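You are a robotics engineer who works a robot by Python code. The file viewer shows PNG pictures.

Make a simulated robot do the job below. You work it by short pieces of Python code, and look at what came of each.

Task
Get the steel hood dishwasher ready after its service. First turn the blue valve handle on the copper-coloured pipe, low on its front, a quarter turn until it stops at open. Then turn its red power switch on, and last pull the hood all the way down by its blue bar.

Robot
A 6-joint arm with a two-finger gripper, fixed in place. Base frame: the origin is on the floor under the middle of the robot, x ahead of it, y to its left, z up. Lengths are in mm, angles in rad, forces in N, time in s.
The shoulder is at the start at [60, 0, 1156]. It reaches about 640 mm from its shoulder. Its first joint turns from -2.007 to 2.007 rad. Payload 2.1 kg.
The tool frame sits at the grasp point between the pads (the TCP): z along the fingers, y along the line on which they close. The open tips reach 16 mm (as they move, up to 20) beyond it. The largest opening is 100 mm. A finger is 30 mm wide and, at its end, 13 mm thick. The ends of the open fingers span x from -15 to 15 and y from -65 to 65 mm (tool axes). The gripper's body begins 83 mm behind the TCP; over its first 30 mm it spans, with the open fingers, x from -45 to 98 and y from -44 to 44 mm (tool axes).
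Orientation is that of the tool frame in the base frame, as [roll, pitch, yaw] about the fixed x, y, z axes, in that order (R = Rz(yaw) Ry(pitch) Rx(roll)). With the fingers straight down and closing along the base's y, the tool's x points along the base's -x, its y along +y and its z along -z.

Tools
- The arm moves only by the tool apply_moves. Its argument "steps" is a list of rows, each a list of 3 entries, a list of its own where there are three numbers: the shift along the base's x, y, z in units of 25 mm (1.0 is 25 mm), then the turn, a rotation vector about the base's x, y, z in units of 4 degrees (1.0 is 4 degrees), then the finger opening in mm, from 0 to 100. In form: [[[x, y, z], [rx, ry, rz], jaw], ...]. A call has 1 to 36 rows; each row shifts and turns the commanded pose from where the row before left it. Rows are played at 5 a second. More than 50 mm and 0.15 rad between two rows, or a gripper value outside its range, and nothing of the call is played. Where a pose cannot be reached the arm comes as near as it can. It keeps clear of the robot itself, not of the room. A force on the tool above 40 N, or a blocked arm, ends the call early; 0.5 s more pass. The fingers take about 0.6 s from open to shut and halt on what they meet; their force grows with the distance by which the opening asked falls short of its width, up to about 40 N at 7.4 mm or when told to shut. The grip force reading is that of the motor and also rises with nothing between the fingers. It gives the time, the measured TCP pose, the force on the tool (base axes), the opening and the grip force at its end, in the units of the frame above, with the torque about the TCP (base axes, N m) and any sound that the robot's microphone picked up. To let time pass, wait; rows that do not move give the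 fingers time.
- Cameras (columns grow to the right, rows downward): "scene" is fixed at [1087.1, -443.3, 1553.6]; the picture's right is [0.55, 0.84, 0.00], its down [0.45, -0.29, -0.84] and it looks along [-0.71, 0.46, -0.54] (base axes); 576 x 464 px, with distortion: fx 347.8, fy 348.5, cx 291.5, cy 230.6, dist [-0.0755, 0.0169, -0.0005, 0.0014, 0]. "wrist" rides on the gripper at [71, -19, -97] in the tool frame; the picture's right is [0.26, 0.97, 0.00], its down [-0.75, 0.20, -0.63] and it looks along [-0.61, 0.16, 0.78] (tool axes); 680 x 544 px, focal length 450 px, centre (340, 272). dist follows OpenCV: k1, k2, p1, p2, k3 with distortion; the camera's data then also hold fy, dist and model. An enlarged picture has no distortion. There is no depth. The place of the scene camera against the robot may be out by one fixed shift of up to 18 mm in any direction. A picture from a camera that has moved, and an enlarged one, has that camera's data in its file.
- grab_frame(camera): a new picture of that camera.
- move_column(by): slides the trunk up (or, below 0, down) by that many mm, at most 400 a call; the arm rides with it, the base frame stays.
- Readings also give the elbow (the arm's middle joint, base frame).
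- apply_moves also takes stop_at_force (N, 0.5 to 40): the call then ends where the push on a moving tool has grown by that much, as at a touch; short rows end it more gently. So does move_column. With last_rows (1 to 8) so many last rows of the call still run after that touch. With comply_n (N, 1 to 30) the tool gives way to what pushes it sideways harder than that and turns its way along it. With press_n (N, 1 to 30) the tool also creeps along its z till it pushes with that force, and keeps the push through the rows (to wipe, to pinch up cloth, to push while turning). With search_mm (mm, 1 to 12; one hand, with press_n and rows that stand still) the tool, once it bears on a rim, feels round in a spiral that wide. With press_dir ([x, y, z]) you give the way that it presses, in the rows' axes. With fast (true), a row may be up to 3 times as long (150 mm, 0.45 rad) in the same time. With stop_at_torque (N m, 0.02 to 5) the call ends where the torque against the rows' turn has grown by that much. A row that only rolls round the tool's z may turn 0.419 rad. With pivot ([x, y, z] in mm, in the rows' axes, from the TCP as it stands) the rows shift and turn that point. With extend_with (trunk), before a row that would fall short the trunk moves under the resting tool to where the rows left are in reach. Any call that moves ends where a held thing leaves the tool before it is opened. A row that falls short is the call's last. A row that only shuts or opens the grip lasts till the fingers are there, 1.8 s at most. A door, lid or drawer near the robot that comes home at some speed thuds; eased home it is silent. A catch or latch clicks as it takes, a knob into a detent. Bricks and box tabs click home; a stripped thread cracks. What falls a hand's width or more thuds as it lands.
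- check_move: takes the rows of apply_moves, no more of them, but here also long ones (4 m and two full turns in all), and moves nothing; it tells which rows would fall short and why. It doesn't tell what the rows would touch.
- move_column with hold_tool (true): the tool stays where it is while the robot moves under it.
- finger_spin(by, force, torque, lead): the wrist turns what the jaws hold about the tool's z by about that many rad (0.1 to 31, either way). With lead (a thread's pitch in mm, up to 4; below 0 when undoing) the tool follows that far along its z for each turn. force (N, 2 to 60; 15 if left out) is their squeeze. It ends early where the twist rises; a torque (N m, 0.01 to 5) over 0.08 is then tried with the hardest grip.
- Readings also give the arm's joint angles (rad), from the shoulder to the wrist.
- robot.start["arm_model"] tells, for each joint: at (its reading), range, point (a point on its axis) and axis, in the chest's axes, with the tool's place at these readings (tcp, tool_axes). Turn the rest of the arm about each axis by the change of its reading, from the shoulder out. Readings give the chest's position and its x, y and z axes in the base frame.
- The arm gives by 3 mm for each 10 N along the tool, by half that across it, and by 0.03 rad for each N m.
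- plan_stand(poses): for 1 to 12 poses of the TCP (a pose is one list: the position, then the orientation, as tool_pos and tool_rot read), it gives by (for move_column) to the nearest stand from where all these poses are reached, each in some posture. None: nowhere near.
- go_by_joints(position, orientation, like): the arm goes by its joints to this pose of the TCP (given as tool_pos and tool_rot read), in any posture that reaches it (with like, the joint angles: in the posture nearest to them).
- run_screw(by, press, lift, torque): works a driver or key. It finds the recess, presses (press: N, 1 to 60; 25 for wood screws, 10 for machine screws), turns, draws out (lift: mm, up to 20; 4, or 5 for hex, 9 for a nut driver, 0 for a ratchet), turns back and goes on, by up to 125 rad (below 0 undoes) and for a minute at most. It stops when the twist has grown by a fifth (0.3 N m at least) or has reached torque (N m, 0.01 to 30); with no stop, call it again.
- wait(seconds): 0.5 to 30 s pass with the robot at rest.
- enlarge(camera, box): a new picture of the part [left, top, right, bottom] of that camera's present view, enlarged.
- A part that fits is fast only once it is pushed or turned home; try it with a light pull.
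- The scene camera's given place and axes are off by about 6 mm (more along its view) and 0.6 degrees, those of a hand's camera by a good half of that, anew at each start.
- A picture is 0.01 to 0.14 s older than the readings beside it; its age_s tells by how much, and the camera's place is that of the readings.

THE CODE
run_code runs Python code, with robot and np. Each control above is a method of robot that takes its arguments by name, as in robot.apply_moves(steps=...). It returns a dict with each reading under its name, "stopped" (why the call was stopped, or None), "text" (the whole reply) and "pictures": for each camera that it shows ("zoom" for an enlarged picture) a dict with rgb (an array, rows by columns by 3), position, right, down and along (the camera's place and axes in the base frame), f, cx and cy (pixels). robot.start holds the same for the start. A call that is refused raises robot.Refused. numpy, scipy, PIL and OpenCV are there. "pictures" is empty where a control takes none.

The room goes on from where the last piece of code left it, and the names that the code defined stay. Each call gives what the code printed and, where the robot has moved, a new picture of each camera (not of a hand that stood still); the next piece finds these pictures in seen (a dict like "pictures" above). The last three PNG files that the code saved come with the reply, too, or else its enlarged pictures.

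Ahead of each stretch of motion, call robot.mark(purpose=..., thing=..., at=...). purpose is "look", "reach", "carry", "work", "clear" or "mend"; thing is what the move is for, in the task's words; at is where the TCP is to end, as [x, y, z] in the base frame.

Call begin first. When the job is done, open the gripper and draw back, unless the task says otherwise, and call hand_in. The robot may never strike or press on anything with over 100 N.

Request:
begin()

```text
The code runs in /workdir/runs/start0.
time_s: 0.0
tool_pos: [330.7, -2.2, 1240.2]
tool_rot: [-3.139, -0.002, -3.141]
contact_force: [1.1, -1.2, 1.0]
wrist_torque: [0.0, -0.01, -0.01]
opening: 99.9
gripper_force: 0.1
joint angles: [0.026, 0.269, 0.0, 0.923, 0.003, 1.944, -0.026]
elbow: [145.4, -3.4, 1357.2]
trunk travel left (down, up): [-791.0, 199.0]
chest position: [6.6, 5.3, 1157.6]
chest axes: [[1.0, 0.0001, -0.0056], [-0.0001, 1.0, -0.004], [0.0056, 0.004, 1.0]]
at 0 s; pictures: scene, wrist
```

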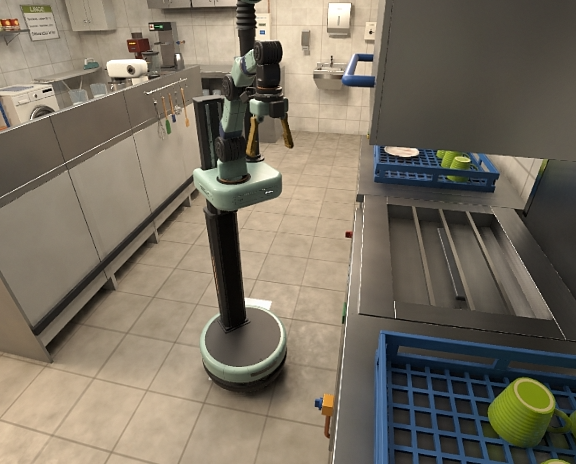

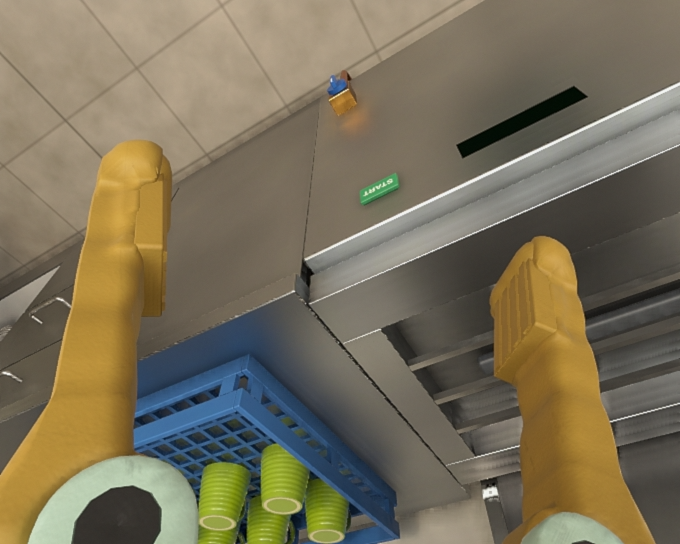

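```python
import pprint
s=robot.start
for k,v in s.items():
    if k not in('pictures','text'): print(k, v)
for c,p in s['pictures'].items():
    print(c,{k:v for k,v in p.items() if k!='rgb'})
from PIL import Image
z1=robot.enlarge(camera='scene',box=[290,375,370,455])
z2=robot.enlarge(camera='scene',box=[320,30,420,110])
z3=robot.enlarge(camera='wrist',box=[290,50,400,138])
for z in (z1,z2,z3): print({k:v for k,v in z['pictures']['zoom'].items() if k!='rgb'}, z['pictures']['zoom']['rgb'].shape)
```

```text
stopped None
time_s 0.0
tool_pos [330.7, -2.2, 1240.2]
tool_rot [-3.139, -0.002, -3.141]
contact_force [1.1, -1.2, 1.0]
wrist_torque [0.0, -0.01, -0.01]
opening 99.9
gripper_force 0.1
joint angles [0.026, 0.269, 0.0, 0.923, 0.003, 1.944, -0.026]
elbow [145.4, -3.4, 1357.2]
trunk travel left (down, up) [-791.0, 199.0]
chest position [6.6, 5.3, 1157.6]
chest axes [[1.0, 0.0001, -0.0056], [-0.0001, 1.0, -0.004], [0.0056, 0.004, 1.0]]
arm_model {'at': [0.02705, 0.2693, 0.0, 0.92363, 0.00297, 1.94412, -0.02583], 'range': [[-1.95477, 1.95477], [-0.31416, 2.70526], [0.0, 0.0], [0.03491, 2.56563], [-2.86234, 2.86234], [-2.00713, 2.00713], [-3.00197, 3.00197]], 'point': [[54.1, -4.3, -100.8], [53.6, -4.7, -0.8], [70.6, -5.4, 62.5], [139.4, -7.8, 202.3], [188.0, -9.3, 254.2], [315.1, -13.0, 305.5], [315.8, -12.5, 235.5]], 'axis': [[0.0056, 0.004, -1.0], [0.027, 0.9996, 0.0042], [0.0, 0.0, 0.0], [0.027, 0.9996, 0.0042], [0.9271, -0.0266, 0.374], [0.0258, 0.9996, 0.007], [0.0101, 0.0067, -0.9999]], 'slides': [False, False, False, False, False, False, False], 'tcp': [317.3, -11.5, 85.5], 'tool_axes': [[-0.9999, 0.0002, -0.0101], [0.0001, 1.0, 0.0067], [0.0101, 0.0067, -0.9999]]}
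scene {'position': array([1087.1, -443.3, 1553.6]), 'right': array([0.5488, 0.8359, 0.    ]), 'down': array([ 0.449 , -0.2948, -0.8435]), 'along': array([-0.7051,  0.4629, -0.5371]), 'f': 347.8, 'cx': 291.5, 'cy': 230.6, 'fy': 348.5, 'dist': array([-0.0755,  0.0169, -0.0005,  0.0014,  0.    ]), 'model': 'radial', 'age_s': 0.025}
wrist {'position': array([ 259.6,  -20.8, 1339.3]), 'right': array([-2.593e-01,  9.658e-01, -5.000e-04]), 'down': array([0.7508, 0.2019, 0.6289]), 'along': array([ 0.6074,  0.1626, -0.7776]), 'f': 449.6, 'cx': 340.0, 'cy': 272.0, 'age_s': 0.033}
{'position': array([1087.1, -443.3, 1553.6]), 'right': array([0.5488, 0.8359, 0.    ]), 'down': array([ 0.449 , -0.2948, -0.8435]), 'along': array([-0.7051,  0.4629, -0.5371]), 'f': 1871.0, 'cx': 74.9, 'cy': -786.0, 'age_s': 0.025} (461, 576, 3)
{'position': array([1087.1, -443.3, 1553.6]), 'right': array([0.5488, 0.8359, 0.    ]), 'down': array([ 0.449 , -0.2948, -0.8435]), 'along': array([-0.7051,  0.4629, -0.5371]), 'f': 1880.6, 'cx': -147.8, 'cy': 1117.2, 'age_s': 0.025} (461, 576, 3)
{'position': array([ 259.6,  -20.8, 1339.3]), 'right': array([-2.593e-01,  9.658e-01, -5.000e-04]), 'down': array([0.7508, 0.2019, 0.6289]), 'along': array([ 0.6074,  0.1626, -0.7776]), 'f': 2779.2, 'cx': 309.1, 'cy': 1372.4, 'age_s': 0.033} (544, 680, 3)
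at 0 s; pictures: 002_zoom.png, 003_zoom.png, 004_zoom.png
```

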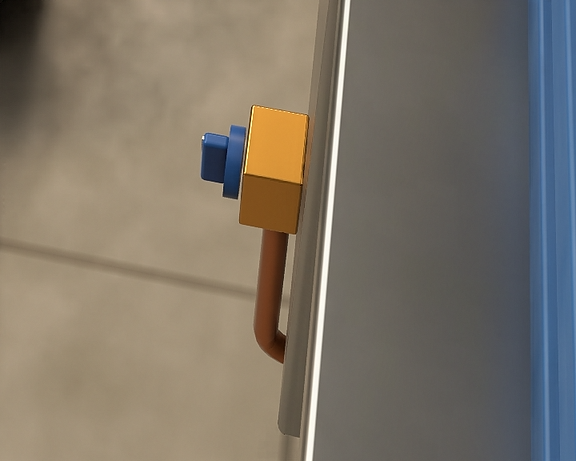

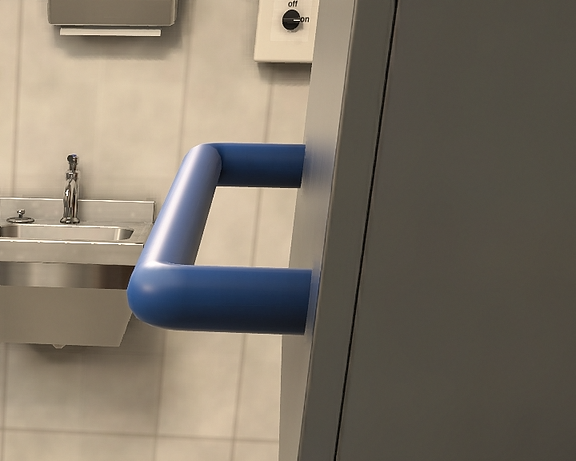

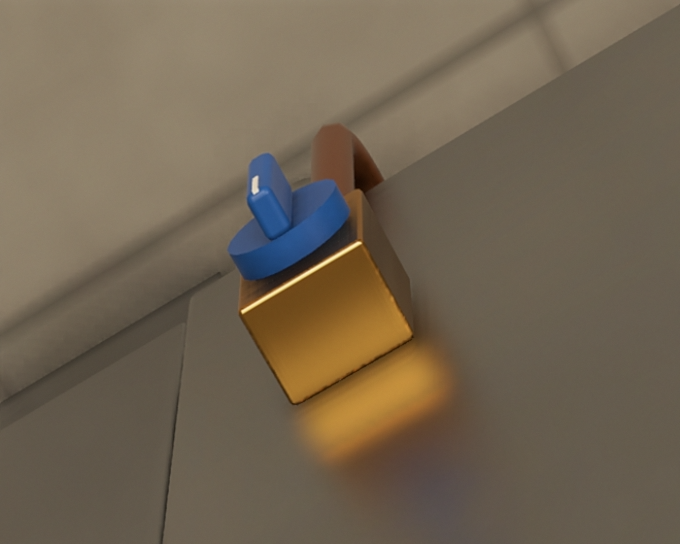

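```python
import cv2
from scipy.spatial.transform import Rotation as Rot
np.set_printoptions(precision=3,suppress=True)
def ray(p,u,v):
    f=p['f']; fy=p.get('fy',f)
    x=(u-p['cx'])/f; y=(v-p['cy'])/fy
    if 'dist' in p and p.get('dist') is not None:
        K=np.array([[f,0,p['cx']],[0,fy,p['cy']],[0,0,1]])
        x,y=cv2.undistortPoints(np.array([[[u,v]]],float),K,np.array(p['dist'],float))[0,0]
    d=np.array(p['along'])+x*np.array(p['right'])+y*np.array(p['down'])
    return np.array(p['position'],float), d/np.linalg.norm(d)
def tri(*rays):
    A=np.zeros((3,3));b=np.zeros(3)
    for o,d in rays:
        M=np.eye(3)-np.outer(d,d);A+=M;b+=M@o
    X=np.linalg.solve(A,b)
    return X,[float(np.linalg.norm(np.cross(X-o,d))) for o,d in rays]
def proj(p,X):
    v=np.array(X)-p['position'];z=v@p['along']
    x=v@p['right']/z;y=v@p['down']/z
    if p.get('dist') is not None:
        k1,k2,p1,p2,k3=p['dist'];r2=x*x+y*y;s=1+k1*r2+k2*r2*r2
        x,y=x*s+2*p1*x*y+p2*(r2+2*x*x),y*s+p1*(r2+2*y*y)+2*p2*x*y
    return np.array([p['cx']+p['f']*x,p['cy']+p.get('fy',p['f'])*y])
def hit(r,P,n):
    o,d=r;return o+d*((np.array(P)-o)@n)/(d@n)
Z=lambda z:z['pictures']['zoom']
S0=s['pictures']['scene'];W0=s['pictures']['wrist']
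a,b=Z(z1),Z(z3)
for nm,pa,pb in [('top front -y',(245,175),(241,313)),('top front +y',(252,106),(361,242)),('top back -y',(303,182),(294,404)),('top back +y',(309,115),(413,336)),('blade top',(213,137),(268,218))]:
    print(nm,tri(ray(a,*pa),ray(b,*pb)))
z4=robot.enlarge(camera='scene',box=[315,190,405,262])
z5=robot.enlarge(camera='scene',box=[315,275,405,347])
z6=robot.enlarge(camera='wrist',box=[270,150,520,350])
```

```text
top front -y (array([570.058,  34.236, 368.669]), [4.501255067899945, 4.501255067899805])
top front +y (array([535.79 ,  66.981, 371.143]), [4.929005219002779, 4.929005219002856])
top back -y (array([595.198,  60.649, 371.397]), [3.325271926535057, 3.3252719265349713])
top back +y (array([561.628,  93.696, 371.592]), [3.8011762266103735, 3.8011762266104583])
blade top (array([537.276,  34.323, 366.814]), [5.728488742685184, 5.728488742685239])
at 0 s; pictures: 005_zoom.png, 006_zoom.png, 007_zoom.png
```

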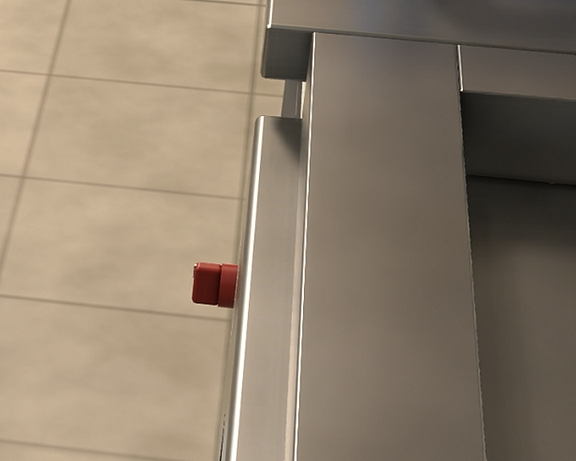

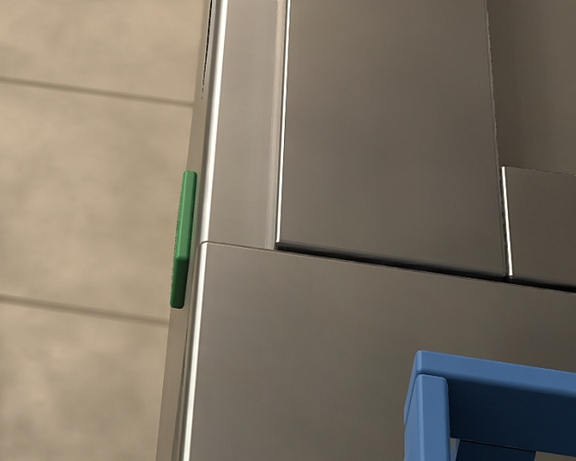

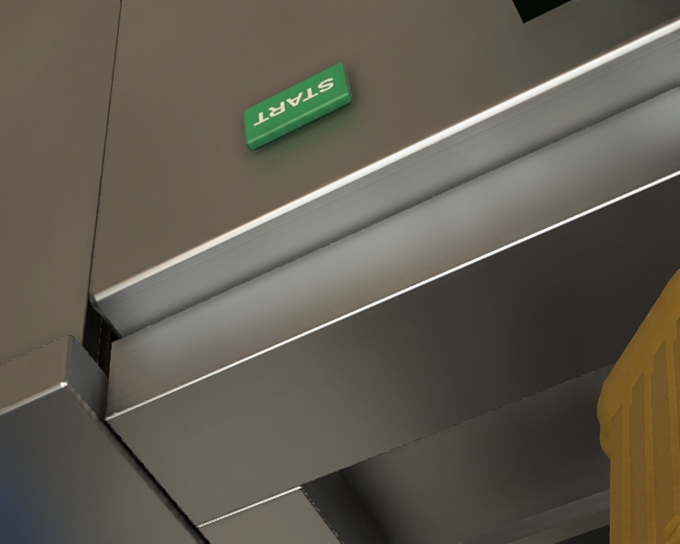

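```python
zz=np.array([0,0,1.])
def hdir(p,a,b):
    n=np.cross(ray(p,*a)[1],ray(p,*b)[1]);d=np.cross(n,zz);d/=np.linalg.norm(d)
    return d*np.sign(d[1]), np.degrees(np.arctan2(d[1],d[0]))%180
c=Z(z6)
print(hdir(c,(108,418),(680,172)), hdir(c,(96,298),(680,23)))
print(hdir(Z(z4),(315,34),(296,460)),hdir(S0,(364,196),(358,313)),hdir(S0,(355,208),(334,460)))
# start button
for nm,pa,pb in [('start top -y front',(175,258),(246,143)),('start top +y front',(185,171),(348,95)),('rim corner',(277,243),(108,418))]:
    print(nm,tri(ray(Z(z5),*pa),ray(c,*pb)))
print(hdir(Z(z2),(207,163),(158,296)))
z7=robot.enlarge(camera='scene',box=[330,215,370,247])
z8=robot.enlarge(camera='scene',box=[300,0,576,222])
z9=robot.enlarge(camera='scene',box=[150,0,400,220])
```

```text
(array([-0.705,  0.709, -0.   ]), np.float64(134.82888586975272)) (array([-0.707,  0.707, -0.   ]), np.float64(134.97515946710723))
(array([-0.714,  0.701,  0.   ]), np.float64(135.5322188522174)) (array([-0.713,  0.701,  0.   ]), np.float64(135.4705939985998)) (array([-0.718,  0.696,  0.   ]), np.float64(135.88041480371137))
start top -y front (array([559.944,  86.988, 788.956]), [2.6930636218191104, 2.693063621819116])
start top +y front (array([519.511, 127.708, 790.785]), [2.8104070682874798, 2.8104070682873608])
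rim corner (array([657.754,  43.641, 907.418]), [1.5151888094173664, 1.5151888094173809])
(array([-0.713,  0.702,  0.   ]), np.float64(135.44079246770994))
at 0 s; pictures: 008_zoom.png, 009_zoom.png, 010_zoom.png
```

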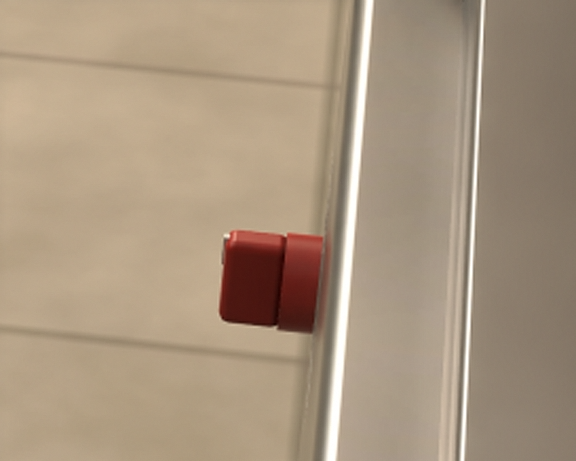

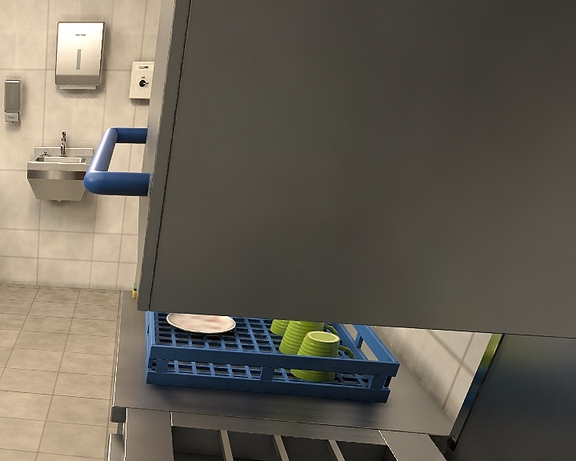

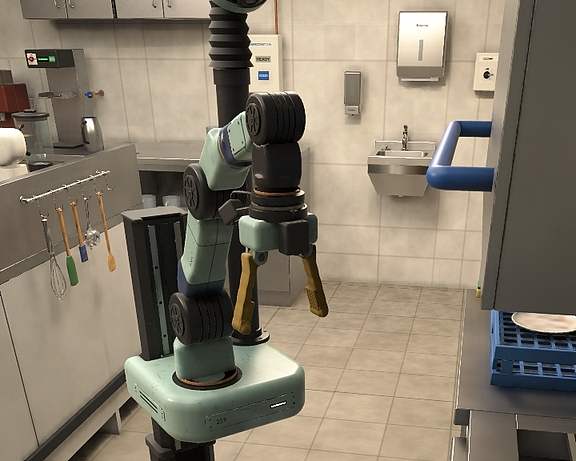

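```python
n=np.array([1,1,0])/2**.5;t=np.array([-1,1,0])/2**.5
M=np.array([n,t,zz])
toM=lambda X:M@np.array(X); toB=lambda m:M.T@np.array(m,float)
print('cam',toM(S0['position']))
print('rim far',toM(hit(ray(Z(z4),315,34),[0,0,907],zz)),'rim near',toM(hit(ray(Z(z5),277,243),[0,0,907],zz)))
for h in (740,775,800): print('switch',toM(hit(ray(Z(z7),222,278),[0,0,h],zz)),toM(hit(ray(Z(z7),282,280),[0,0,h],zz)),toM(hit(ray(Z(z7),320,283),[0,0,h],zz)))
print('hood corner',toM(hit(ray(Z(z8),138,310),t*-434,t)),toM(hit(ray(Z(z8),150,311),t*-434,t)),toM(hit(ray(Z(z8),560,336),t*-434,t)))
for h in (1400,1420,1440,1460):
    print(h,'bar',toM(hit(ray(Z(z2),207,164),[0,0,h],zz)),toM(hit(ray(Z(z2),160,296),[0,0,h],zz)),toM(hit(ray(Z(z2),304,166),[0,0,h],zz)),toM(hit(ray(Z(z2),309,302),[0,0,h],zz)))
```

```text
cam [  455.235 -1082.156  1553.6  ]
rim far [489.246 240.579 907.   ] rim near [ 494.697 -435.034  907.   ]
switch [428.428 186.415 740.   ] [446.086 188.957 740.   ] [457.313 189.61  740.   ]
switch [429.582 131.843 775.   ] [446.479 134.276 775.   ] [457.223 134.9   775.   ]
switch [430.405  92.862 800.   ] [446.76   95.217 800.   ] [457.159  95.822 800.   ]
hood corner [ 470.568 -434.    1341.393] [ 481.85  -434.    1341.184] [ 829.206 -434.    1342.813]
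1400 bar [ 396.633  503.11  1400.   ] [ 401.886  -91.228 1400.   ] [ 467.497  504.019 1400.   ] [ 472.53   -93.876 1400.   ]
1420 bar [ 404.264  296.695 1420.   ] [ 408.832 -220.255 1420.   ] [ 465.9    297.486 1420.   ] [ 470.278 -222.558 1420.   ]
1440 bar [ 411.894   90.28  1440.   ] [ 415.779 -349.283 1440.   ] [ 464.304   90.952 1440.   ] [ 468.026 -351.24  1440.   ]
1460 bar [ 419.525 -116.135 1460.   ] [ 422.725 -478.31  1460.   ] [ 462.707 -115.581 1460.   ] [ 465.774 -479.923 1460.   ]
at 0 s; pictures: none, as the robot has not moved
```

```python
from scipy.optimize import least_squares
am=s['arm_model']
def fk(q,chest=np.array(s['chest position']),CA=np.array(s['chest axes']).T,pts=False):
    R=np.eye(3);p=np.zeros(3);P=[]
    for i in range(7):
        ax=np.array(am['axis'][i]);pt=np.array(am['point'][i])
        P.append(chest+CA@(R@pt+p))
        if np.linalg.norm(ax)<.1: continue
        Ri=Rot.from_rotvec(ax/np.linalg.norm(ax)*(q[i]-am['at'][i])).as_matrix()
        p=p+R@(pt-Ri@pt);R=R@Ri
    X=chest+CA@(R@np.array(am['tcp'])+p);RR=CA@R@np.array(am['tool_axes']).T
    return (X,RR,np.array(P)) if pts else (X,RR)
idx=[0,1,3,4,5,6]
lo=np.array(am['range'])[idx,0];hi=np.array(am['range'])[idx,1]
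def ik(X,R,q0,dz=0):
    ch=np.array(s['chest position'])+[0,0,dz]
    def f(x):
        q=np.zeros(7);q[idx]=x;Xc,Rc=fk(q,ch)
        return np.r_[Xc-X,200*Rot.from_matrix(Rc@R.T).as_rotvec()]
    r=least_squares(f,np.clip(np.array(q0)[idx],lo+1e-3,hi-1e-3),bounds=(lo,hi))
    q=np.zeros(7);q[idx]=r.x;return q,np.linalg.norm(r.fun)
q0=np.array(s['joint angles']);print(fk(q0))
Rf=np.array([-zz,t,n]).T;print(np.linalg.det(Rf))
def Rroll(deg): # + = clockwise as seen facing the machine
    return Rot.from_rotvec(n*np.radians(deg)).as_matrix()@Rf
def interp(X0,R0,X1,R1,N):
    rv=Rot.from_matrix(R1@R0.T).as_rotvec()
    return [(X0+(X1-X0)*k/N,Rot.from_rotvec(rv*k/N).as_matrix()@R0) for k in range(1,N+1)]
def sim(path,q,dz,every=2):
    for i,(X,R) in enumerate(path):
        q,e=ik(X,R,q,dz)
        if i%every==every-1 or i==len(path)-1: print(toM(X).round(0),q.round(2),round(e,1))
    return q
X0=np.array(s['tool_pos']);R0=Rot.from_euler('xyz',s['tool_rot']).as_matrix()
for DZ in (-780,-700):
    print('DZ',DZ)
    Xp=toB([320,-355,346-DZ])
    q=sim(interp(X0,R0,Xp,Rf,12),q0,0)
    Xp=toB([320,-355,346]);Xg=toB([397,-355,346])
    q=sim(interp(Xp,Rf,Xg,Rf,4),q,DZ)
    print('ccw');qa=sim(interp(Xg,Rf,Xg,Rroll(-95),4),q,DZ)
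    print('cw');qb=sim(interp(Xg,Rf,Xg,Rroll(95),4),q,DZ)
```

```text
(array([ 324.462,   -5.545, 1241.56 ]), array([[-1.   , -0.001,  0.006],
       [-0.001,  1.   ,  0.003],
       [-0.006,  0.003, -1.   ]]))
0.9999999999999999
DZ -780
[ 247. -255. 1221.] [ 0.13  0.1   0.    1.31  0.14  1.51 -0.22] 0.0
[ 262. -275. 1202.] [ 0.28 -0.01  0.    1.65  0.4   1.14 -0.59] 0.0
[ 276. -295. 1183.] [ 0.43  0.    0.    1.9   0.84  0.92 -1.18] 0.0
[ 291. -315. 1164.] [ 0.55  0.18  0.    2.03  1.34  0.97 -1.86] 0.0
[ 305. -335. 1145.] [ 0.6   0.48  0.    1.98  1.62  1.2  -2.34] 0.0
[ 320. -355. 1126.] [ 0.61  0.85  0.    1.72  1.72  1.47 -2.57] 0.0
[ 358. -355.  346.] [ 0.49  0.87  0.    1.66  1.82  1.4  -2.55] 0.0
[ 397. -355.  346.] [ 0.38  0.92  0.    1.55  1.89  1.32 -2.51] 0.0
ccw
[ 397. -355.  346.] [ 0.4   1.    0.    1.24  1.7   1.31 -3.  ] 32.7
[ 397. -355.  346.] [ 0.4   1.51  0.    0.03  1.42  1.39 -3.  ] 71.9
cw
[ 397. -355.  346.] [ 0.38  0.92  0.    1.55  1.89  1.32 -1.68] 0.0
[ 397. -355.  346.] [ 0.38  0.92  0.    1.55  1.89  1.32 -0.85] 0.0
DZ -700
[ 247. -255. 1208.] [ 0.13  0.08  0.    1.4   0.14  1.44 -0.23] 0.0
[ 262. -275. 1175.] [ 0.28 -0.02  0.    1.78  0.43  1.02 -0.65] 0.0
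[ 276. -295. 1143.] [ 0.43  0.06  0.    2.04  0.98  0.8  -1.38] 0.0
[ 291. -315. 1111.] [ 0.55  0.32  0.    2.13  1.51  0.93 -2.16] 0.0
[ 305. -335. 1078.] [ 0.6   0.71  0.    1.99  1.71  1.23 -2.6 ] 0.0
[ 320. -355. 1046.] [ 0.61  1.14  0.    1.59  1.74  1.5  -2.74] 0.0
[ 358. -355.  346.] [ 0.49  1.17  0.    1.53  1.84  1.44 -2.71] 0.0
[ 397. -355.  346.] [ 0.38  1.21  0.    1.42  1.93  1.38 -2.66] 0.0
ccw
[ 397. -355.  346.] [ 0.41  1.49  0.    0.73  1.7   1.39 -3.  ] 42.1
[ 397. -355.  346.] [ 0.38  1.65  0.    0.03  1.36  1.33 -3.  ] 91.0
cw
[ 397. -355.  346.] [ 0.38  1.21  0.    1.42  1.93  1.38 -1.83] 0.0
[ 397. -355.  346.] [ 0.38  1.21  0.    1.42  1.93  1.38 -1.  ] 0.0
at 0 s; pictures: none, as the robot has not moved
```

```python
Ru=Rroll(180)
def Rup(deg): return Rroll(180+deg)
eul=lambda R:Rot.from_matrix(R).as_euler('xyz')
DZ=-750
Xp=toB([320,-355,348-DZ])
qp,e=ik(Xp,Ru,[0.6,.9,0,1.7,1.7,1.5,.5]);print(qp,e)
for k in np.linspace(0,1,11):
    X,R,P=fk(q0+(qp-q0)*k,pts=True);print(toM(X).round(0),toM(R[:,2]).round(2),toM(P[5]).round(0),toM(P[3]).round(0))
q=sim(interp(toB([320,-355,346]),Ru,toB([397,-355,346]),Ru,2),qp,DZ)
sim(interp(Xg,Ru,Xg,Rup(-95),2),q,DZ);sim(interp(Xg,Ru,Xg,Rup(95),2),q,DZ)
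def rows_from(X,R,path,jaws):
    rows=[]
    if np.isscalar(jaws): jaws=[jaws]*len(path)
    for (X1,R1),j in zip(path,jaws):
        rows.append([((X1-X)/25).tolist(),(Rot.from_matrix(R1@R.T).as_rotvec()/np.radians(4)).tolist(),float(j)])
        X,R=X1,R1
    return rows
def ease(N,a=0.2):
    u=np.linspace(0,1,N+1)[1:];v=1/(1-a)
    return np.where(u<a,v*u*u/(2*a),np.where(u>1-a,1-v*(1-u)**2/(2*a),v*(u-a/2)))
def stats(rows): return max(np.linalg.norm(r[0])*25 for r in rows),max(np.linalg.norm(r[1])*np.radians(4) for r in rows)
off=X0-fk(q0)[0]; Roff=Rot.from_matrix(R0@fk(q0)[1].T).as_rotvec()
path=[]
for k in ease(28,0.15):
    X,R=fk(q0+(qp-q0)*k);path.append((X+off*(1-k),Rot.from_rotvec(Roff*(1-k)).as_matrix()@R))
rows1=rows_from(X0,R0,path,np.linspace(100,70,28));print(stats(rows1))
print(robot.check_move(steps=rows1)['text'])
```

```text
[0.606 0.945 0.    1.693 1.729 1.484 0.496] 2.5588610055409974e-13
[ 226. -233. 1242.] [ 0.01 -0.   -1.  ] [ 224. -233. 1462.] [ 103. -105. 1359.]
[ 244. -224. 1213.] [ 0.06  0.18 -0.98] [ 230. -263. 1429.] [ 108. -119. 1353.]
[ 262. -214. 1190.] [ 0.14  0.35 -0.92] [ 230. -291. 1393.] [ 111. -133. 1346.]
[ 280. -206. 1174.] [ 0.25  0.5  -0.83] [ 225. -316. 1356.] [ 113. -147. 1338.]
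[ 297. -204. 1163.] [ 0.37  0.61 -0.7 ] [ 215. -337. 1318.] [ 112. -161. 1329.]
[ 314. -209. 1157.] [ 0.51  0.65 -0.56] [ 201. -353. 1279.] [ 111. -175. 1319.]
[ 328. -224. 1152.] [ 0.66  0.64 -0.4 ] [ 184. -365. 1240.] [ 107. -189. 1308.]
[ 338. -248. 1146.] [ 0.79  0.56 -0.25] [ 164. -370. 1202.] [ 102. -201. 1297.]
[ 341. -279. 1137.] [ 0.9   0.42 -0.13] [ 143. -371. 1165.] [  95. -213. 1285.]
[ 336. -316. 1121.] [ 0.97  0.22 -0.04] [ 121. -365. 1130.] [  87. -224. 1273.]
[ 320. -355. 1098.] [ 1. -0.  0.] [ 100. -355. 1098.] [  78. -234. 1260.]
[ 397. -355.  346.] [0.38 1.02 0.   1.52 1.91 1.35 0.56] 0.0
[ 397. -355.  346.] [ 0.38  1.02  0.    1.52  1.91  1.35 -1.1 ] 0.0
[ 397. -355.  346.] [0.38 1.02 0.   1.52 1.91 1.35 2.22] 0.0
(np.float64(18.49886174544982), np.float64(0.12810688754844266))
every row is in reach
at 0 s; pictures: scene, wrist
```

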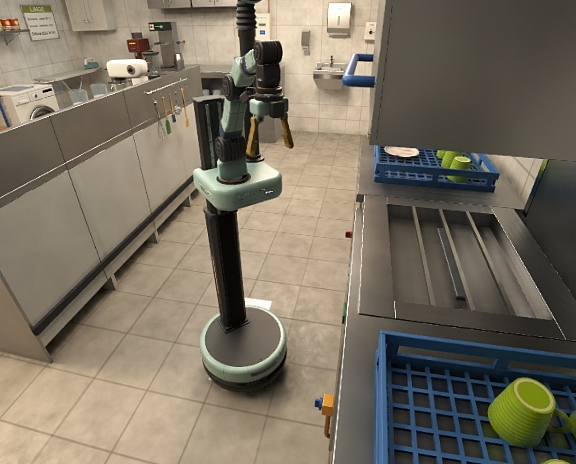

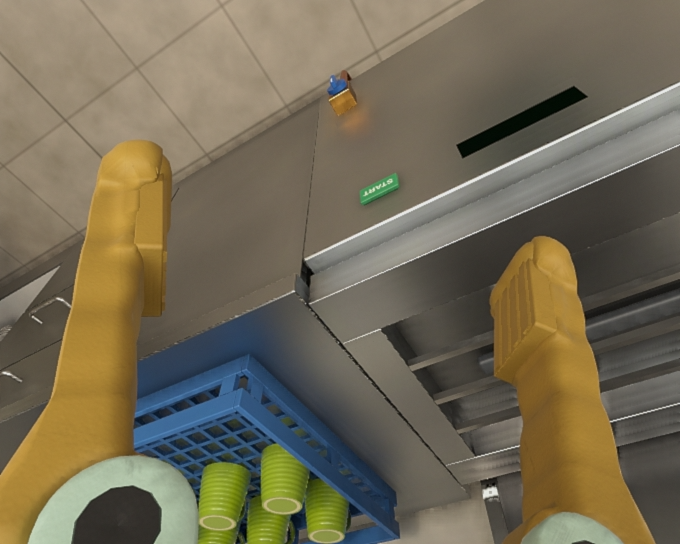

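```python
def rep(r):
    X=np.array(r['tool_pos']);R=Rot.from_euler('xyz',r['tool_rot']).as_matrix()
    print('t',r['time_s'],'stop',r['stopped'],'| M',toM(X).round(1),'rot vs up',np.degrees(toM(Rot.from_matrix(R@Ru.T).as_rotvec())).round(1),'F',toM(r['contact_force']).round(1),'T',toM(r['wrist_torque']).round(2),'open',r['opening'],r['gripper_force'],'q',r['joint angles'],r.get('trunk travel left (down, up)'))
    for l in r['text'].splitlines():
        if not l.startswith(('time_s','tool_','contact_f','wrist_t','opening','gripper_f','joint an','elbow','trunk tr','chest','at ')): print('   ',l)
    return X,R
robot.mark(purpose='reach',thing='blue valve handle',at=toB([397,-355,347]).round().tolist())
r1=robot.apply_moves(steps=rows1);X,R=rep(r1)
if r1['stopped'] is None:
    r2=robot.move_column(by=-400);X,R=rep(r2)
    Wm=robot.grab_frame(camera='wrist')['pictures']['wrist']
    if r2['stopped'] is None:
        r3=robot.move_column(by=max(-400,float(350-X[2])));X,R=rep(r3)
    Image.fromarray(r1['pictures']['wrist']['rgb']).save('w1.png');Image.fromarray(Wm['rgb']).save('w2.png')
```

```text
t 6.8 stop None | M [ 318.6 -354.5 1096. ] rot vs up [-0.1  0.1 -0.3] F [-0.2  1.1 -0.1] T [ 0.05  0.02 -0.05] open 69.9 0.1 q [0.628, 0.941, 0.0, 1.723, 1.716, 1.501, 0.469] [-791.0, 199.0]
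    joints allow a turn about the tool's z of: [2.443, -3.491]
t 12.2 stop None | M [ 317.7 -353.8  696.2] rot vs up [-0.3  0.1  0. ] F [-0.9 -0.4  0.4] T [0.01 0.01 0.01] open 69.9 0.0 q [0.621, 0.942, 0.0, 1.721, 1.721, 1.499, 0.469] [-391.0, 599.0]
t 16.9 stop None | M [ 317.1 -353.5  349.7] rot vs up [-0.1  0.1 -0.1] F [ 0.9  0.1 -0.3] T [-0.03  0.01  0.02] open 69.9 0.1 q [0.62, 0.948, 0.0, 1.71, 1.723, 1.497, 0.475] [-45.0, 945.0]
Traceback (most recent call last):
  File "code7", line 15, in <module>
    Image.fromarray(r1['pictures']['wrist']['rgb']).save('w1.png');Image.fromarray(Wm['rgb']).save('w2.png')
                    ~~~~~~~~~~~~~~^^^^^^^^^
KeyError: 'wrist'
at 17 s; pictures: scene, wrist
```

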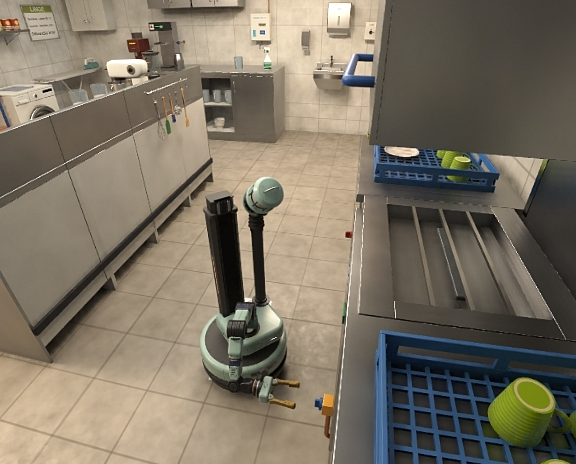

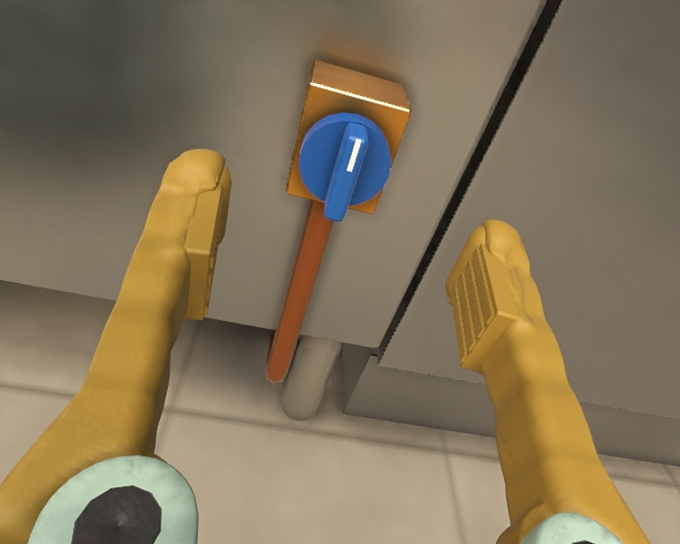

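```python
W1=seen['wrist'];S1=seen['scene']
za=Z(robot.enlarge(camera='wrist',box=[235,50,460,230]))
zb=Z(robot.enlarge(camera='scene',box=[260,365,350,437]))
Image.fromarray(Wm['rgb']).save('w2.png');Image.fromarray(za['rgb']).save('za.png');Image.fromarray(zb['rgb']).save('zb.png')
```

```text
at 17 s; pictures: w2.png, za.png, zb.png
```

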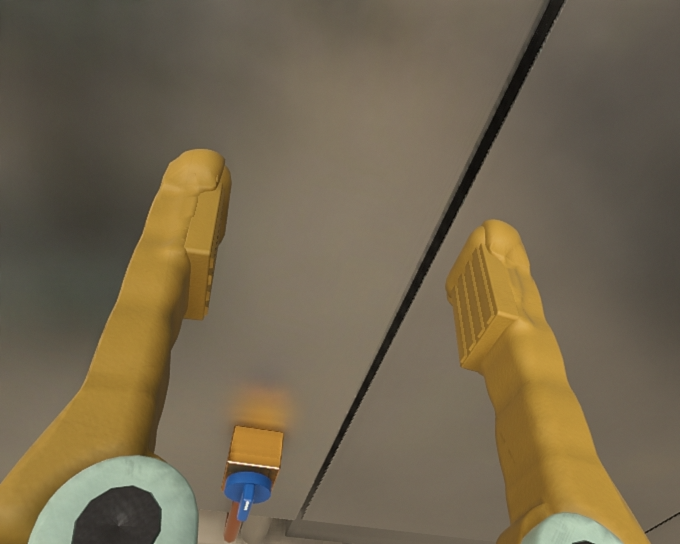

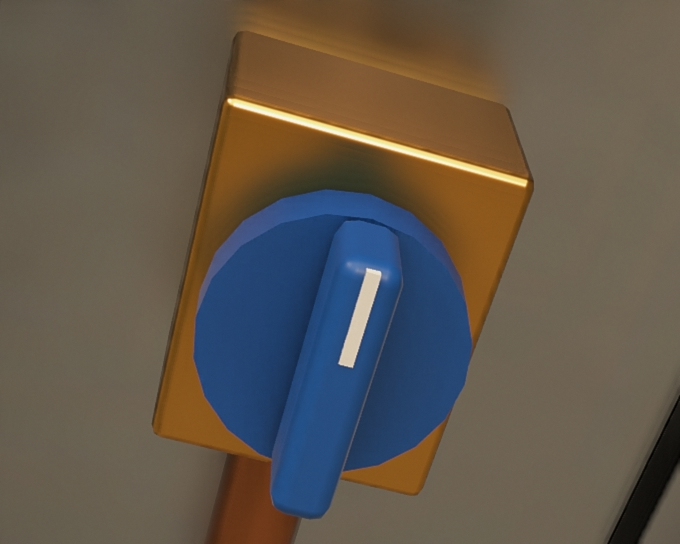

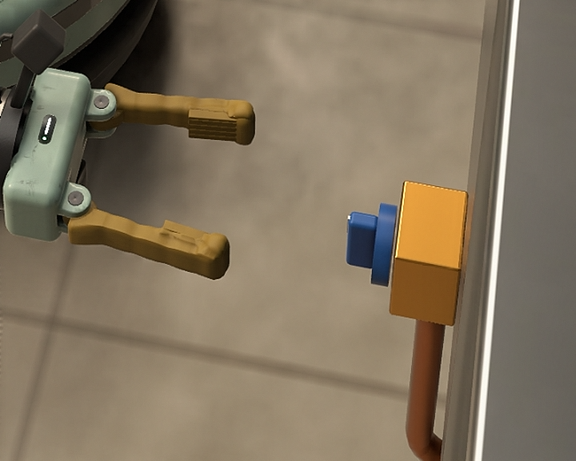

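```python
def T(*a):
    X,e=tri(*a);return toM(X).round(1),np.round(e,1)
print('TFL',T(ray(za,229,101),ray(b,361,242),ray(Wm,228,461)), T(ray(za,229,101),ray(zb,404,181)))
print('TFR',T(ray(za,528,184),ray(b,241,313),ray(Wm,279,469)),T(ray(za,528,184),ray(zb,396,258)))
print('mark top',T(ray(za,374,270),ray(b,255,193),ray(Wm,247,500)),T(ray(za,374,270),ray(zb,348,216)))
print('mark bot',T(ray(za,346,366),ray(b,256,176),ray(Wm,244.5,510)))
print('TBL',T(ray(za,237,32),ray(b,413,336),ray(Wm,235,426)))
for nn in (416,418,420):
    P=np.array([toM(hit(ray(za,*p),n*nn,n)) for p in [(193,352),(198,311),(215,272),(246,241),(284,222),(325,215),(440,262),(463,300),(472,345),(464,388),(445,424),(416,449),(380,466),(347,471),(233,432),(205,394)]])
    A=np.c_[2*P[:,1],2*P[:,2],np.ones(len(P))];sol=np.linalg.lstsq(A,P[:,1]**2+P[:,2]**2,rcond=None)[0]
    print(nn,sol[:2],np.sqrt(sol[2]+sol[0]**2+sol[1]**2))
for nn in (398,400,402):
    print([toM(hit(ray(za,*p),n*nn,n)).round(1) for p in [(374,266),(299,516),(345,268),(402,278)]])
# side view depth
for p in [(347,240),(372,260),(390,270),(393,285),(460,290),(228,258),(254,122)]:
    print(p,toM(hit(ray(zb,*p),zz*348,zz)).round(1))
```

```text
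TFL (array([ 434.5, -336.1,  355.1]), array([2. , 4.1, 2.6])) (array([ 420.7, -333.7,  362.9]), array([4.7, 4.7]))
TFR (array([ 433.4, -384.2,  355.6]), array([2.2, 4.7, 2.9])) (array([ 421.7, -380.1,  361.9]), array([3.6, 3.6]))
mark top (array([ 404.5, -360.2,  347.2]), array([2.2, 3.7, 1.7])) (array([ 390.2, -356.9,  355.7]), array([3.8, 3.8]))
mark bot (array([ 402.8, -360. ,  332.4]), array([2.4, 4.4, 2.4]))
TBL (array([ 470.8, -335.8,  355.6]), array([1.8, 4.2, 3.1]))
416 [-361.69   328.759] 21.971561921213937
418 [-361.97   327.827] 22.193974610901858
420 [-362.251  326.894] 22.416387300587456
[array([ 398. , -361.2,  350.9]), array([ 398. , -361.4,  309.1]), array([ 398. , -357.4,  349.6]), array([ 398. , -365.4,  350.3])]
[array([ 400. , -361.5,  350.1]), array([ 400. , -361.8,  307.8]), array([ 400. , -357.7,  348.8]), array([ 400. , -365.8,  349.5])]
[array([ 402. , -361.8,  349.4]), array([ 402. , -362.1,  306.6]), array([ 402. , -357.9,  348. ]), array([ 402. , -366.1,  348.7])]
(347, 240) [ 392.5 -362.9  348. ]
(372, 260) [ 408.7 -372.1  348. ]
(390, 270) [ 419.9 -375.9  348. ]
(393, 285) [ 422.8 -384.5  348. ]
(460, 290) [ 461.5 -379.5  348. ]
(228, 258) [ 325.2 -388.1  348. ]
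(254, 122) [ 324.2 -298.7  348. ]
at 17 s; pictures: none, as the robot has not moved
```

```python
def line(Xa,Ra,Xb,Rb,N,a=0.3):
    rv=Rot.from_matrix(Rb@Ra.T).as_rotvec()
    return [(Xa+(Xb-Xa)*k,Rot.from_rotvec(rv*k).as_matrix()@Ra) for k in ease(N,a)]
def bez(Xa,Ra,ctrl,Xb,Rb,N,a=0.3,rs=(0,1)):
    rv=Rot.from_matrix(Rb@Ra.T).as_rotvec();out=[]
    for k in ease(N,a):
        P=[Xa]+list(ctrl)+[Xb]
        while len(P)>1: P=[P[i]*(1-k)+P[i+1]*k for i in range(len(P)-1)]
        kr=np.clip((k-rs[0])/(rs[1]-rs[0]),0,1)
        out.append((P[0],Rot.from_rotvec(rv*kr).as_matrix()@Ra))
    return out
Xg=toB([393,-362,327.5])
robot.mark(purpose='reach',thing='blue valve handle',at=toB([399,-362,327.5]).round().tolist())
path=bez(X,R,[toB([350,-362,327.5])],Xg,Ru,9)
rows=rows_from(X,R,path,np.r_[np.linspace(64,30,6),30,30,30])
r=robot.apply_moves(steps=rows);X,R=rep(r)
zc=Z(robot.enlarge(camera='wrist',box=[215,130,465,330]))
zd=Z(robot.enlarge(camera='scene',box=[285,380,345,428]))
```

```text
t 19.8 stop None | M [ 394.6 -362.8  327.9] rot vs up [0.1 0.4 0.3] F [ 0.   0.1 -0.3] T [ 0.02 -0.01  0.  ] open 29.9 0.0 q [0.4, 1.114, 0.0, 1.447, 1.895, 1.365, 0.548] [-45.0, 945.0]
    joints allow a turn about the tool's z of: [2.443, -3.491]
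at 20 s; pictures: scene, wrist, 021_zoom.png, 022_zoom.png
```

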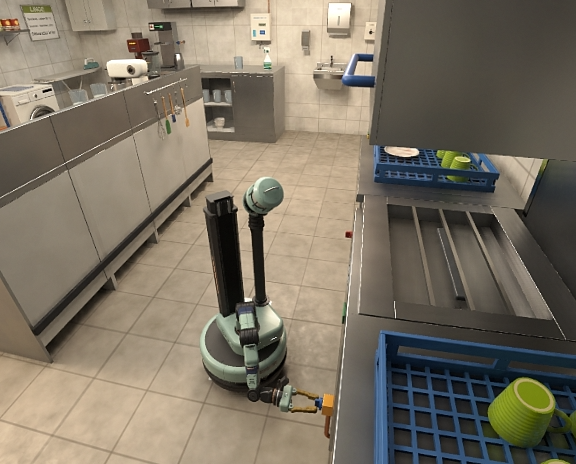

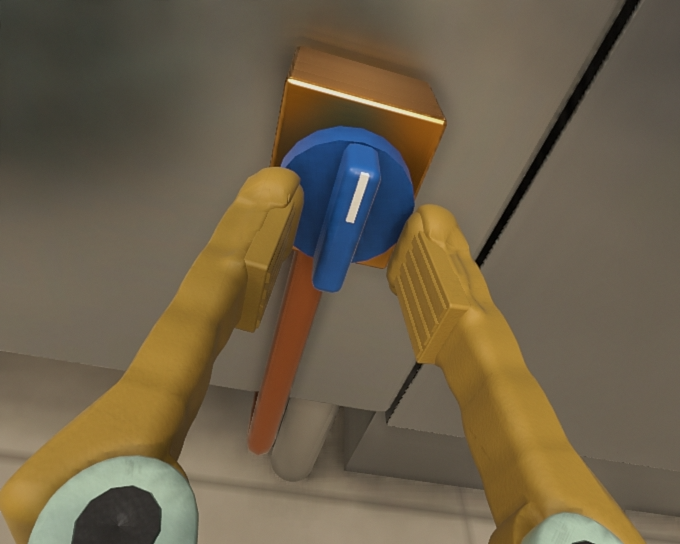

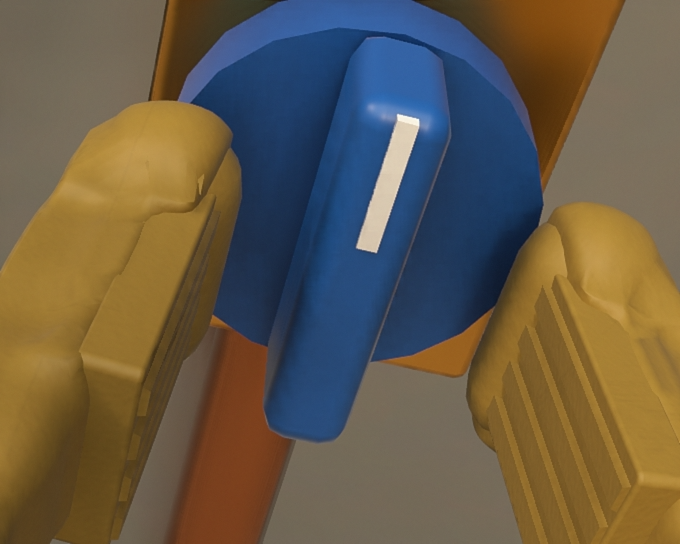

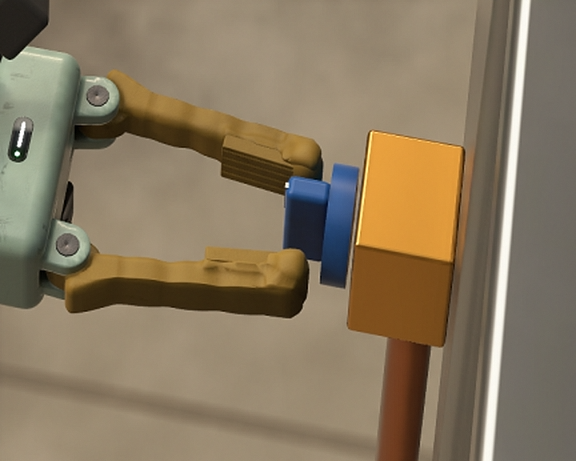

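```python
W2=seen['wrist']
print('mark top',T(ray(za,374,270),ray(zc,408,117)))
print('mark bot',T(ray(za,346,366),ray(zc,366.5,251)))
print('TFL',T(ray(za,229,101),ray(W2,289,80)),'TFR',T(ray(za,528,184),ray(W2,444,122)))
# pad corners in tool frame
def padpt(p,uv,y): return (R.T@(hit(ray(p,*uv),X+R[:,1]*y,R[:,1])-X)).round(1)
print('L near top',padpt(zc,(141,369),-15),'R near top',padpt(zc,(637,480),15))
print('L far top',padpt(zc,(215,196),-15),'R far top',padpt(zc,(556,276),15))
print('R near bottom',padpt(W2,(417,361),15),'L near bottom',padpt(W2,(255,331),-15),'R far bottom',padpt(zc,(489,408),15))
print(R.T@(W2['position']-X))
for nn in (401,403,405): print([toM(hit(ray(zc,*p),n*nn,n)).round(1) for p in [(408,113),(302,440)]])
```

```text
mark top (array([ 406.3, -362.8,  347.2]), array([0.2, 0.2]))
mark bot (array([ 404. , -362.6,  332.7]), array([0.2, 0.2]))
TFL (array([ 441.4, -337.9,  354.2]), array([0.3, 0.3])) TFR (array([ 430.6, -385.6,  357.6]), array([0.4, 0.4]))
L near top [-642.4  -15.   781.5] R near top [ 18.6  15.  -35. ]
L far top [-12.4 -15.   42.7] R far top [14.9 15.  -4.1]
R near bottom [  1.7  15.  -34.7] L near bottom [-434.2  -15.   367.9] R far bottom [-3.  15.  -2.2]
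[ 70.323 -20.685 -97.662]
[array([ 401. , -361.9,  350.2]), array([ 401. , -362. ,  308.2])]
[array([ 403. , -362.2,  349.2]), array([ 403. , -362.4,  306.5])]
[array([ 405. , -362.6,  348.3]), array([ 405. , -362.8,  304.7])]
at 20 s; pictures: none, as the robot has not moved
```

```python
def pair(p,l,r_,w):
    o,d1=ray(p,*l);_,d2=ray(p,*r_)
    sol,res,_,_=np.linalg.lstsq(np.c_[-d1,d2],R[:,1]*w,rcond=None)
    return (R.T@(o+(sol[0]*d1+sol[1]*d2)/2-X)).round(1),np.sqrt(res).round(2)
for w in (30,33,36,39):
    print(w,'near top',pair(zc,(141,369),(637,480),w),'near bot',pair(W2,(255,331),(417,361),w),'far top',pair(zc,(215,196),(556,276),w))
```

```text
30 near top (array([ 26.6,  -5.3, -44.2]), array([0.63])) near bot (array([ 11.4,  -5. , -43.5]), array([0.23])) far top (array([18.3, -2.1, -9.6]), array([0.19]))
33 near top (array([ 22.2,  -3.8, -38.9]), array([0.69])) near bot (array([  5.5,  -3.5, -38.1]), array([0.25])) far top (array([13.1, -0.3, -0.8]), array([0.21]))
36 near top (array([ 17.8,  -2.3, -33.5]), array([0.75])) near bot (array([ -0.3,  -1.9, -32.6]), array([0.28])) far top (array([7.9, 1.6, 8. ]), array([0.22]))
39 near top (array([ 13.5,  -0.7, -28.2]), array([0.82])) near bot (array([ -6.2,  -0.3, -27.2]), array([0.3])) far top (array([ 2.7,  3.5, 16.9]), array([0.24]))
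at 20 s; pictures: none, as the robot has not moved
```

```python
def row(dm=(0,0,0),rot=(0,0,0),j=0): return [(toB(dm)/25).tolist(),(toB(rot)/4).tolist(),float(j)]
r=robot.apply_moves(steps=[row((2.5,0.1,-0.4),j=24),row((1.7,0.1,-0.3),j=16),row(j=0),row(j=0),row(j=0)]);X,R=rep(r)
zd=Z(robot.enlarge(camera='scene',box=[285,380,345,428]))
```

```text
t 21.7 stop None | M [ 400.8 -359.5  326.8] rot vs up [0.1 0.1 0.2] F [ 1.3  5.4 -0.1] T [-0.03  0.    0.1 ] open 10.3 39.2 q [0.384, 1.121, 0.0, 1.44, 1.911, 1.361, 0.546] [-45.0, 945.0]
    mean force: [-2.49, 3.71, 0.05]
    joints allow a turn about the tool's z of: [2.443, -3.491]
at 22 s; pictures: scene, wrist, 025_zoom.png
```

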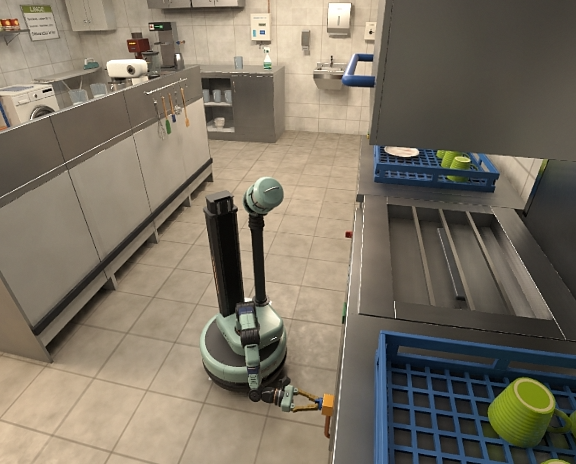

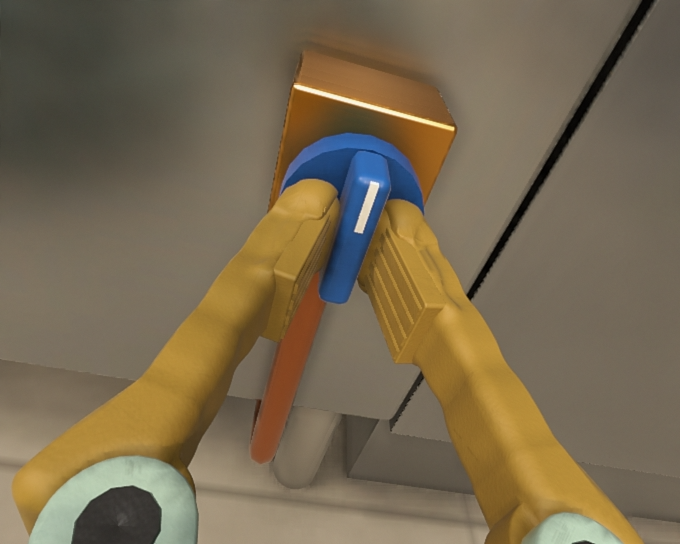

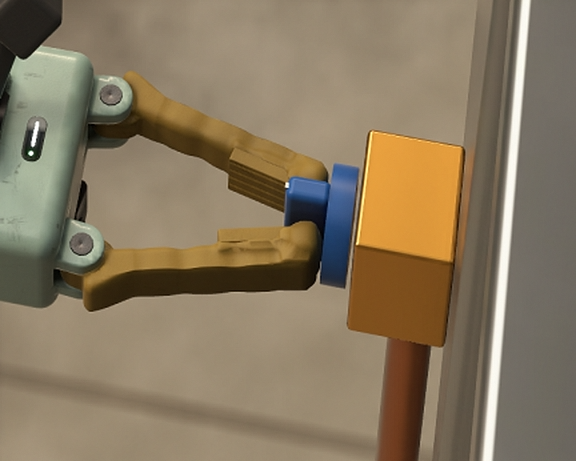

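```python
robot.mark(purpose='work',thing='blue valve handle',at=X.round().tolist())
angs=[1,1.5,1.5,2,2,3,4,5]+[6]*9+[5,4,3,2,1.5,1.5,1,1]
print(sum(angs))
rows=[row(rot=(-a_,0,0)) for a_ in angs];rows[0]=row((0,0.6,0),(-1,0,0))
r=robot.apply_moves(steps=rows,stop_at_torque=0.45);X,R=rep(r)
```

```text
93.0
t 22.8 stop stopped in row 3: the torque grew by the amount asked; the commanded pose is now the measured one | M [ 400.8 -359.5  326.8] rot vs up [-0.8  0.1  0.3] F [ 2.7  2.4 -0.1] T [ 0.1  -0.03  0.  ] open 10.3 40.6 q [0.384, 1.119, 0.0, 1.44, 1.909, 1.361, 0.531] [-46.0, 944.0]
    joints allow a turn about the tool's z of: [2.443, -3.491]
    stopped in row 3: the torque grew by the amount asked; the commanded pose is now the measured one
at 23 s; pictures: scene, wrist
```

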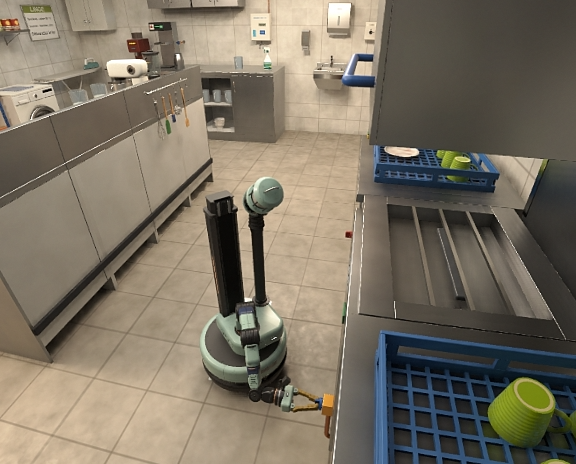

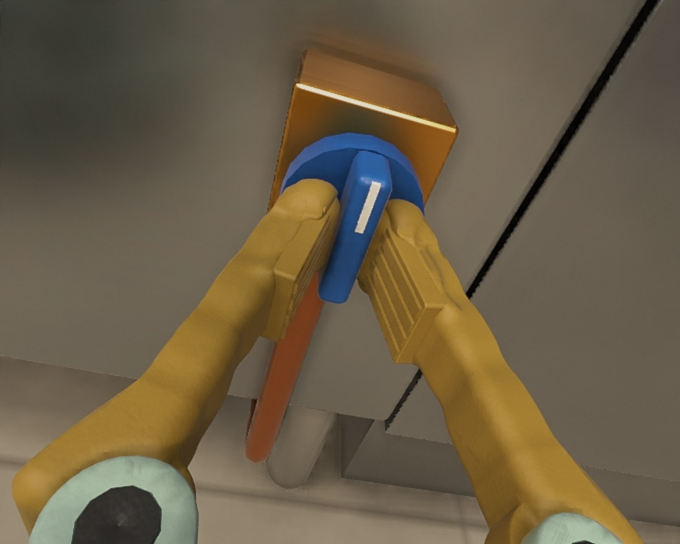

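```python
angs=[1,1.5,2,3,4,5]+[6]*10+[5,4,3,2,1.5,1,1,1]
print(sum(angs))
rows=[row(rot=(a_,0,0)) for a_ in angs]
r=robot.apply_moves(steps=rows,stop_at_torque=0.55);X,R=rep(r)
```

```text
95.0
t 27.9 stop stopped in row 24: the torque grew by the amount asked; the commanded pose is now the measured one | M [ 399.9 -357.9  330.6] rot vs up [90.9 -0.   0.9] F [-0.6  3.   4.3] T [-0.21 -0.08  0.04] open 10.3 40.4 q [0.38, 1.11, 0.0, 1.459, 1.916, 1.374, 2.121] [-46.0, 944.0]
    joints allow a turn about the tool's z of: [0.873, -5.061]
    heard: click
    stopped in row 24: the torque grew by the amount asked; the commanded pose is now the measured one
at 28 s; pictures: scene, wrist
```

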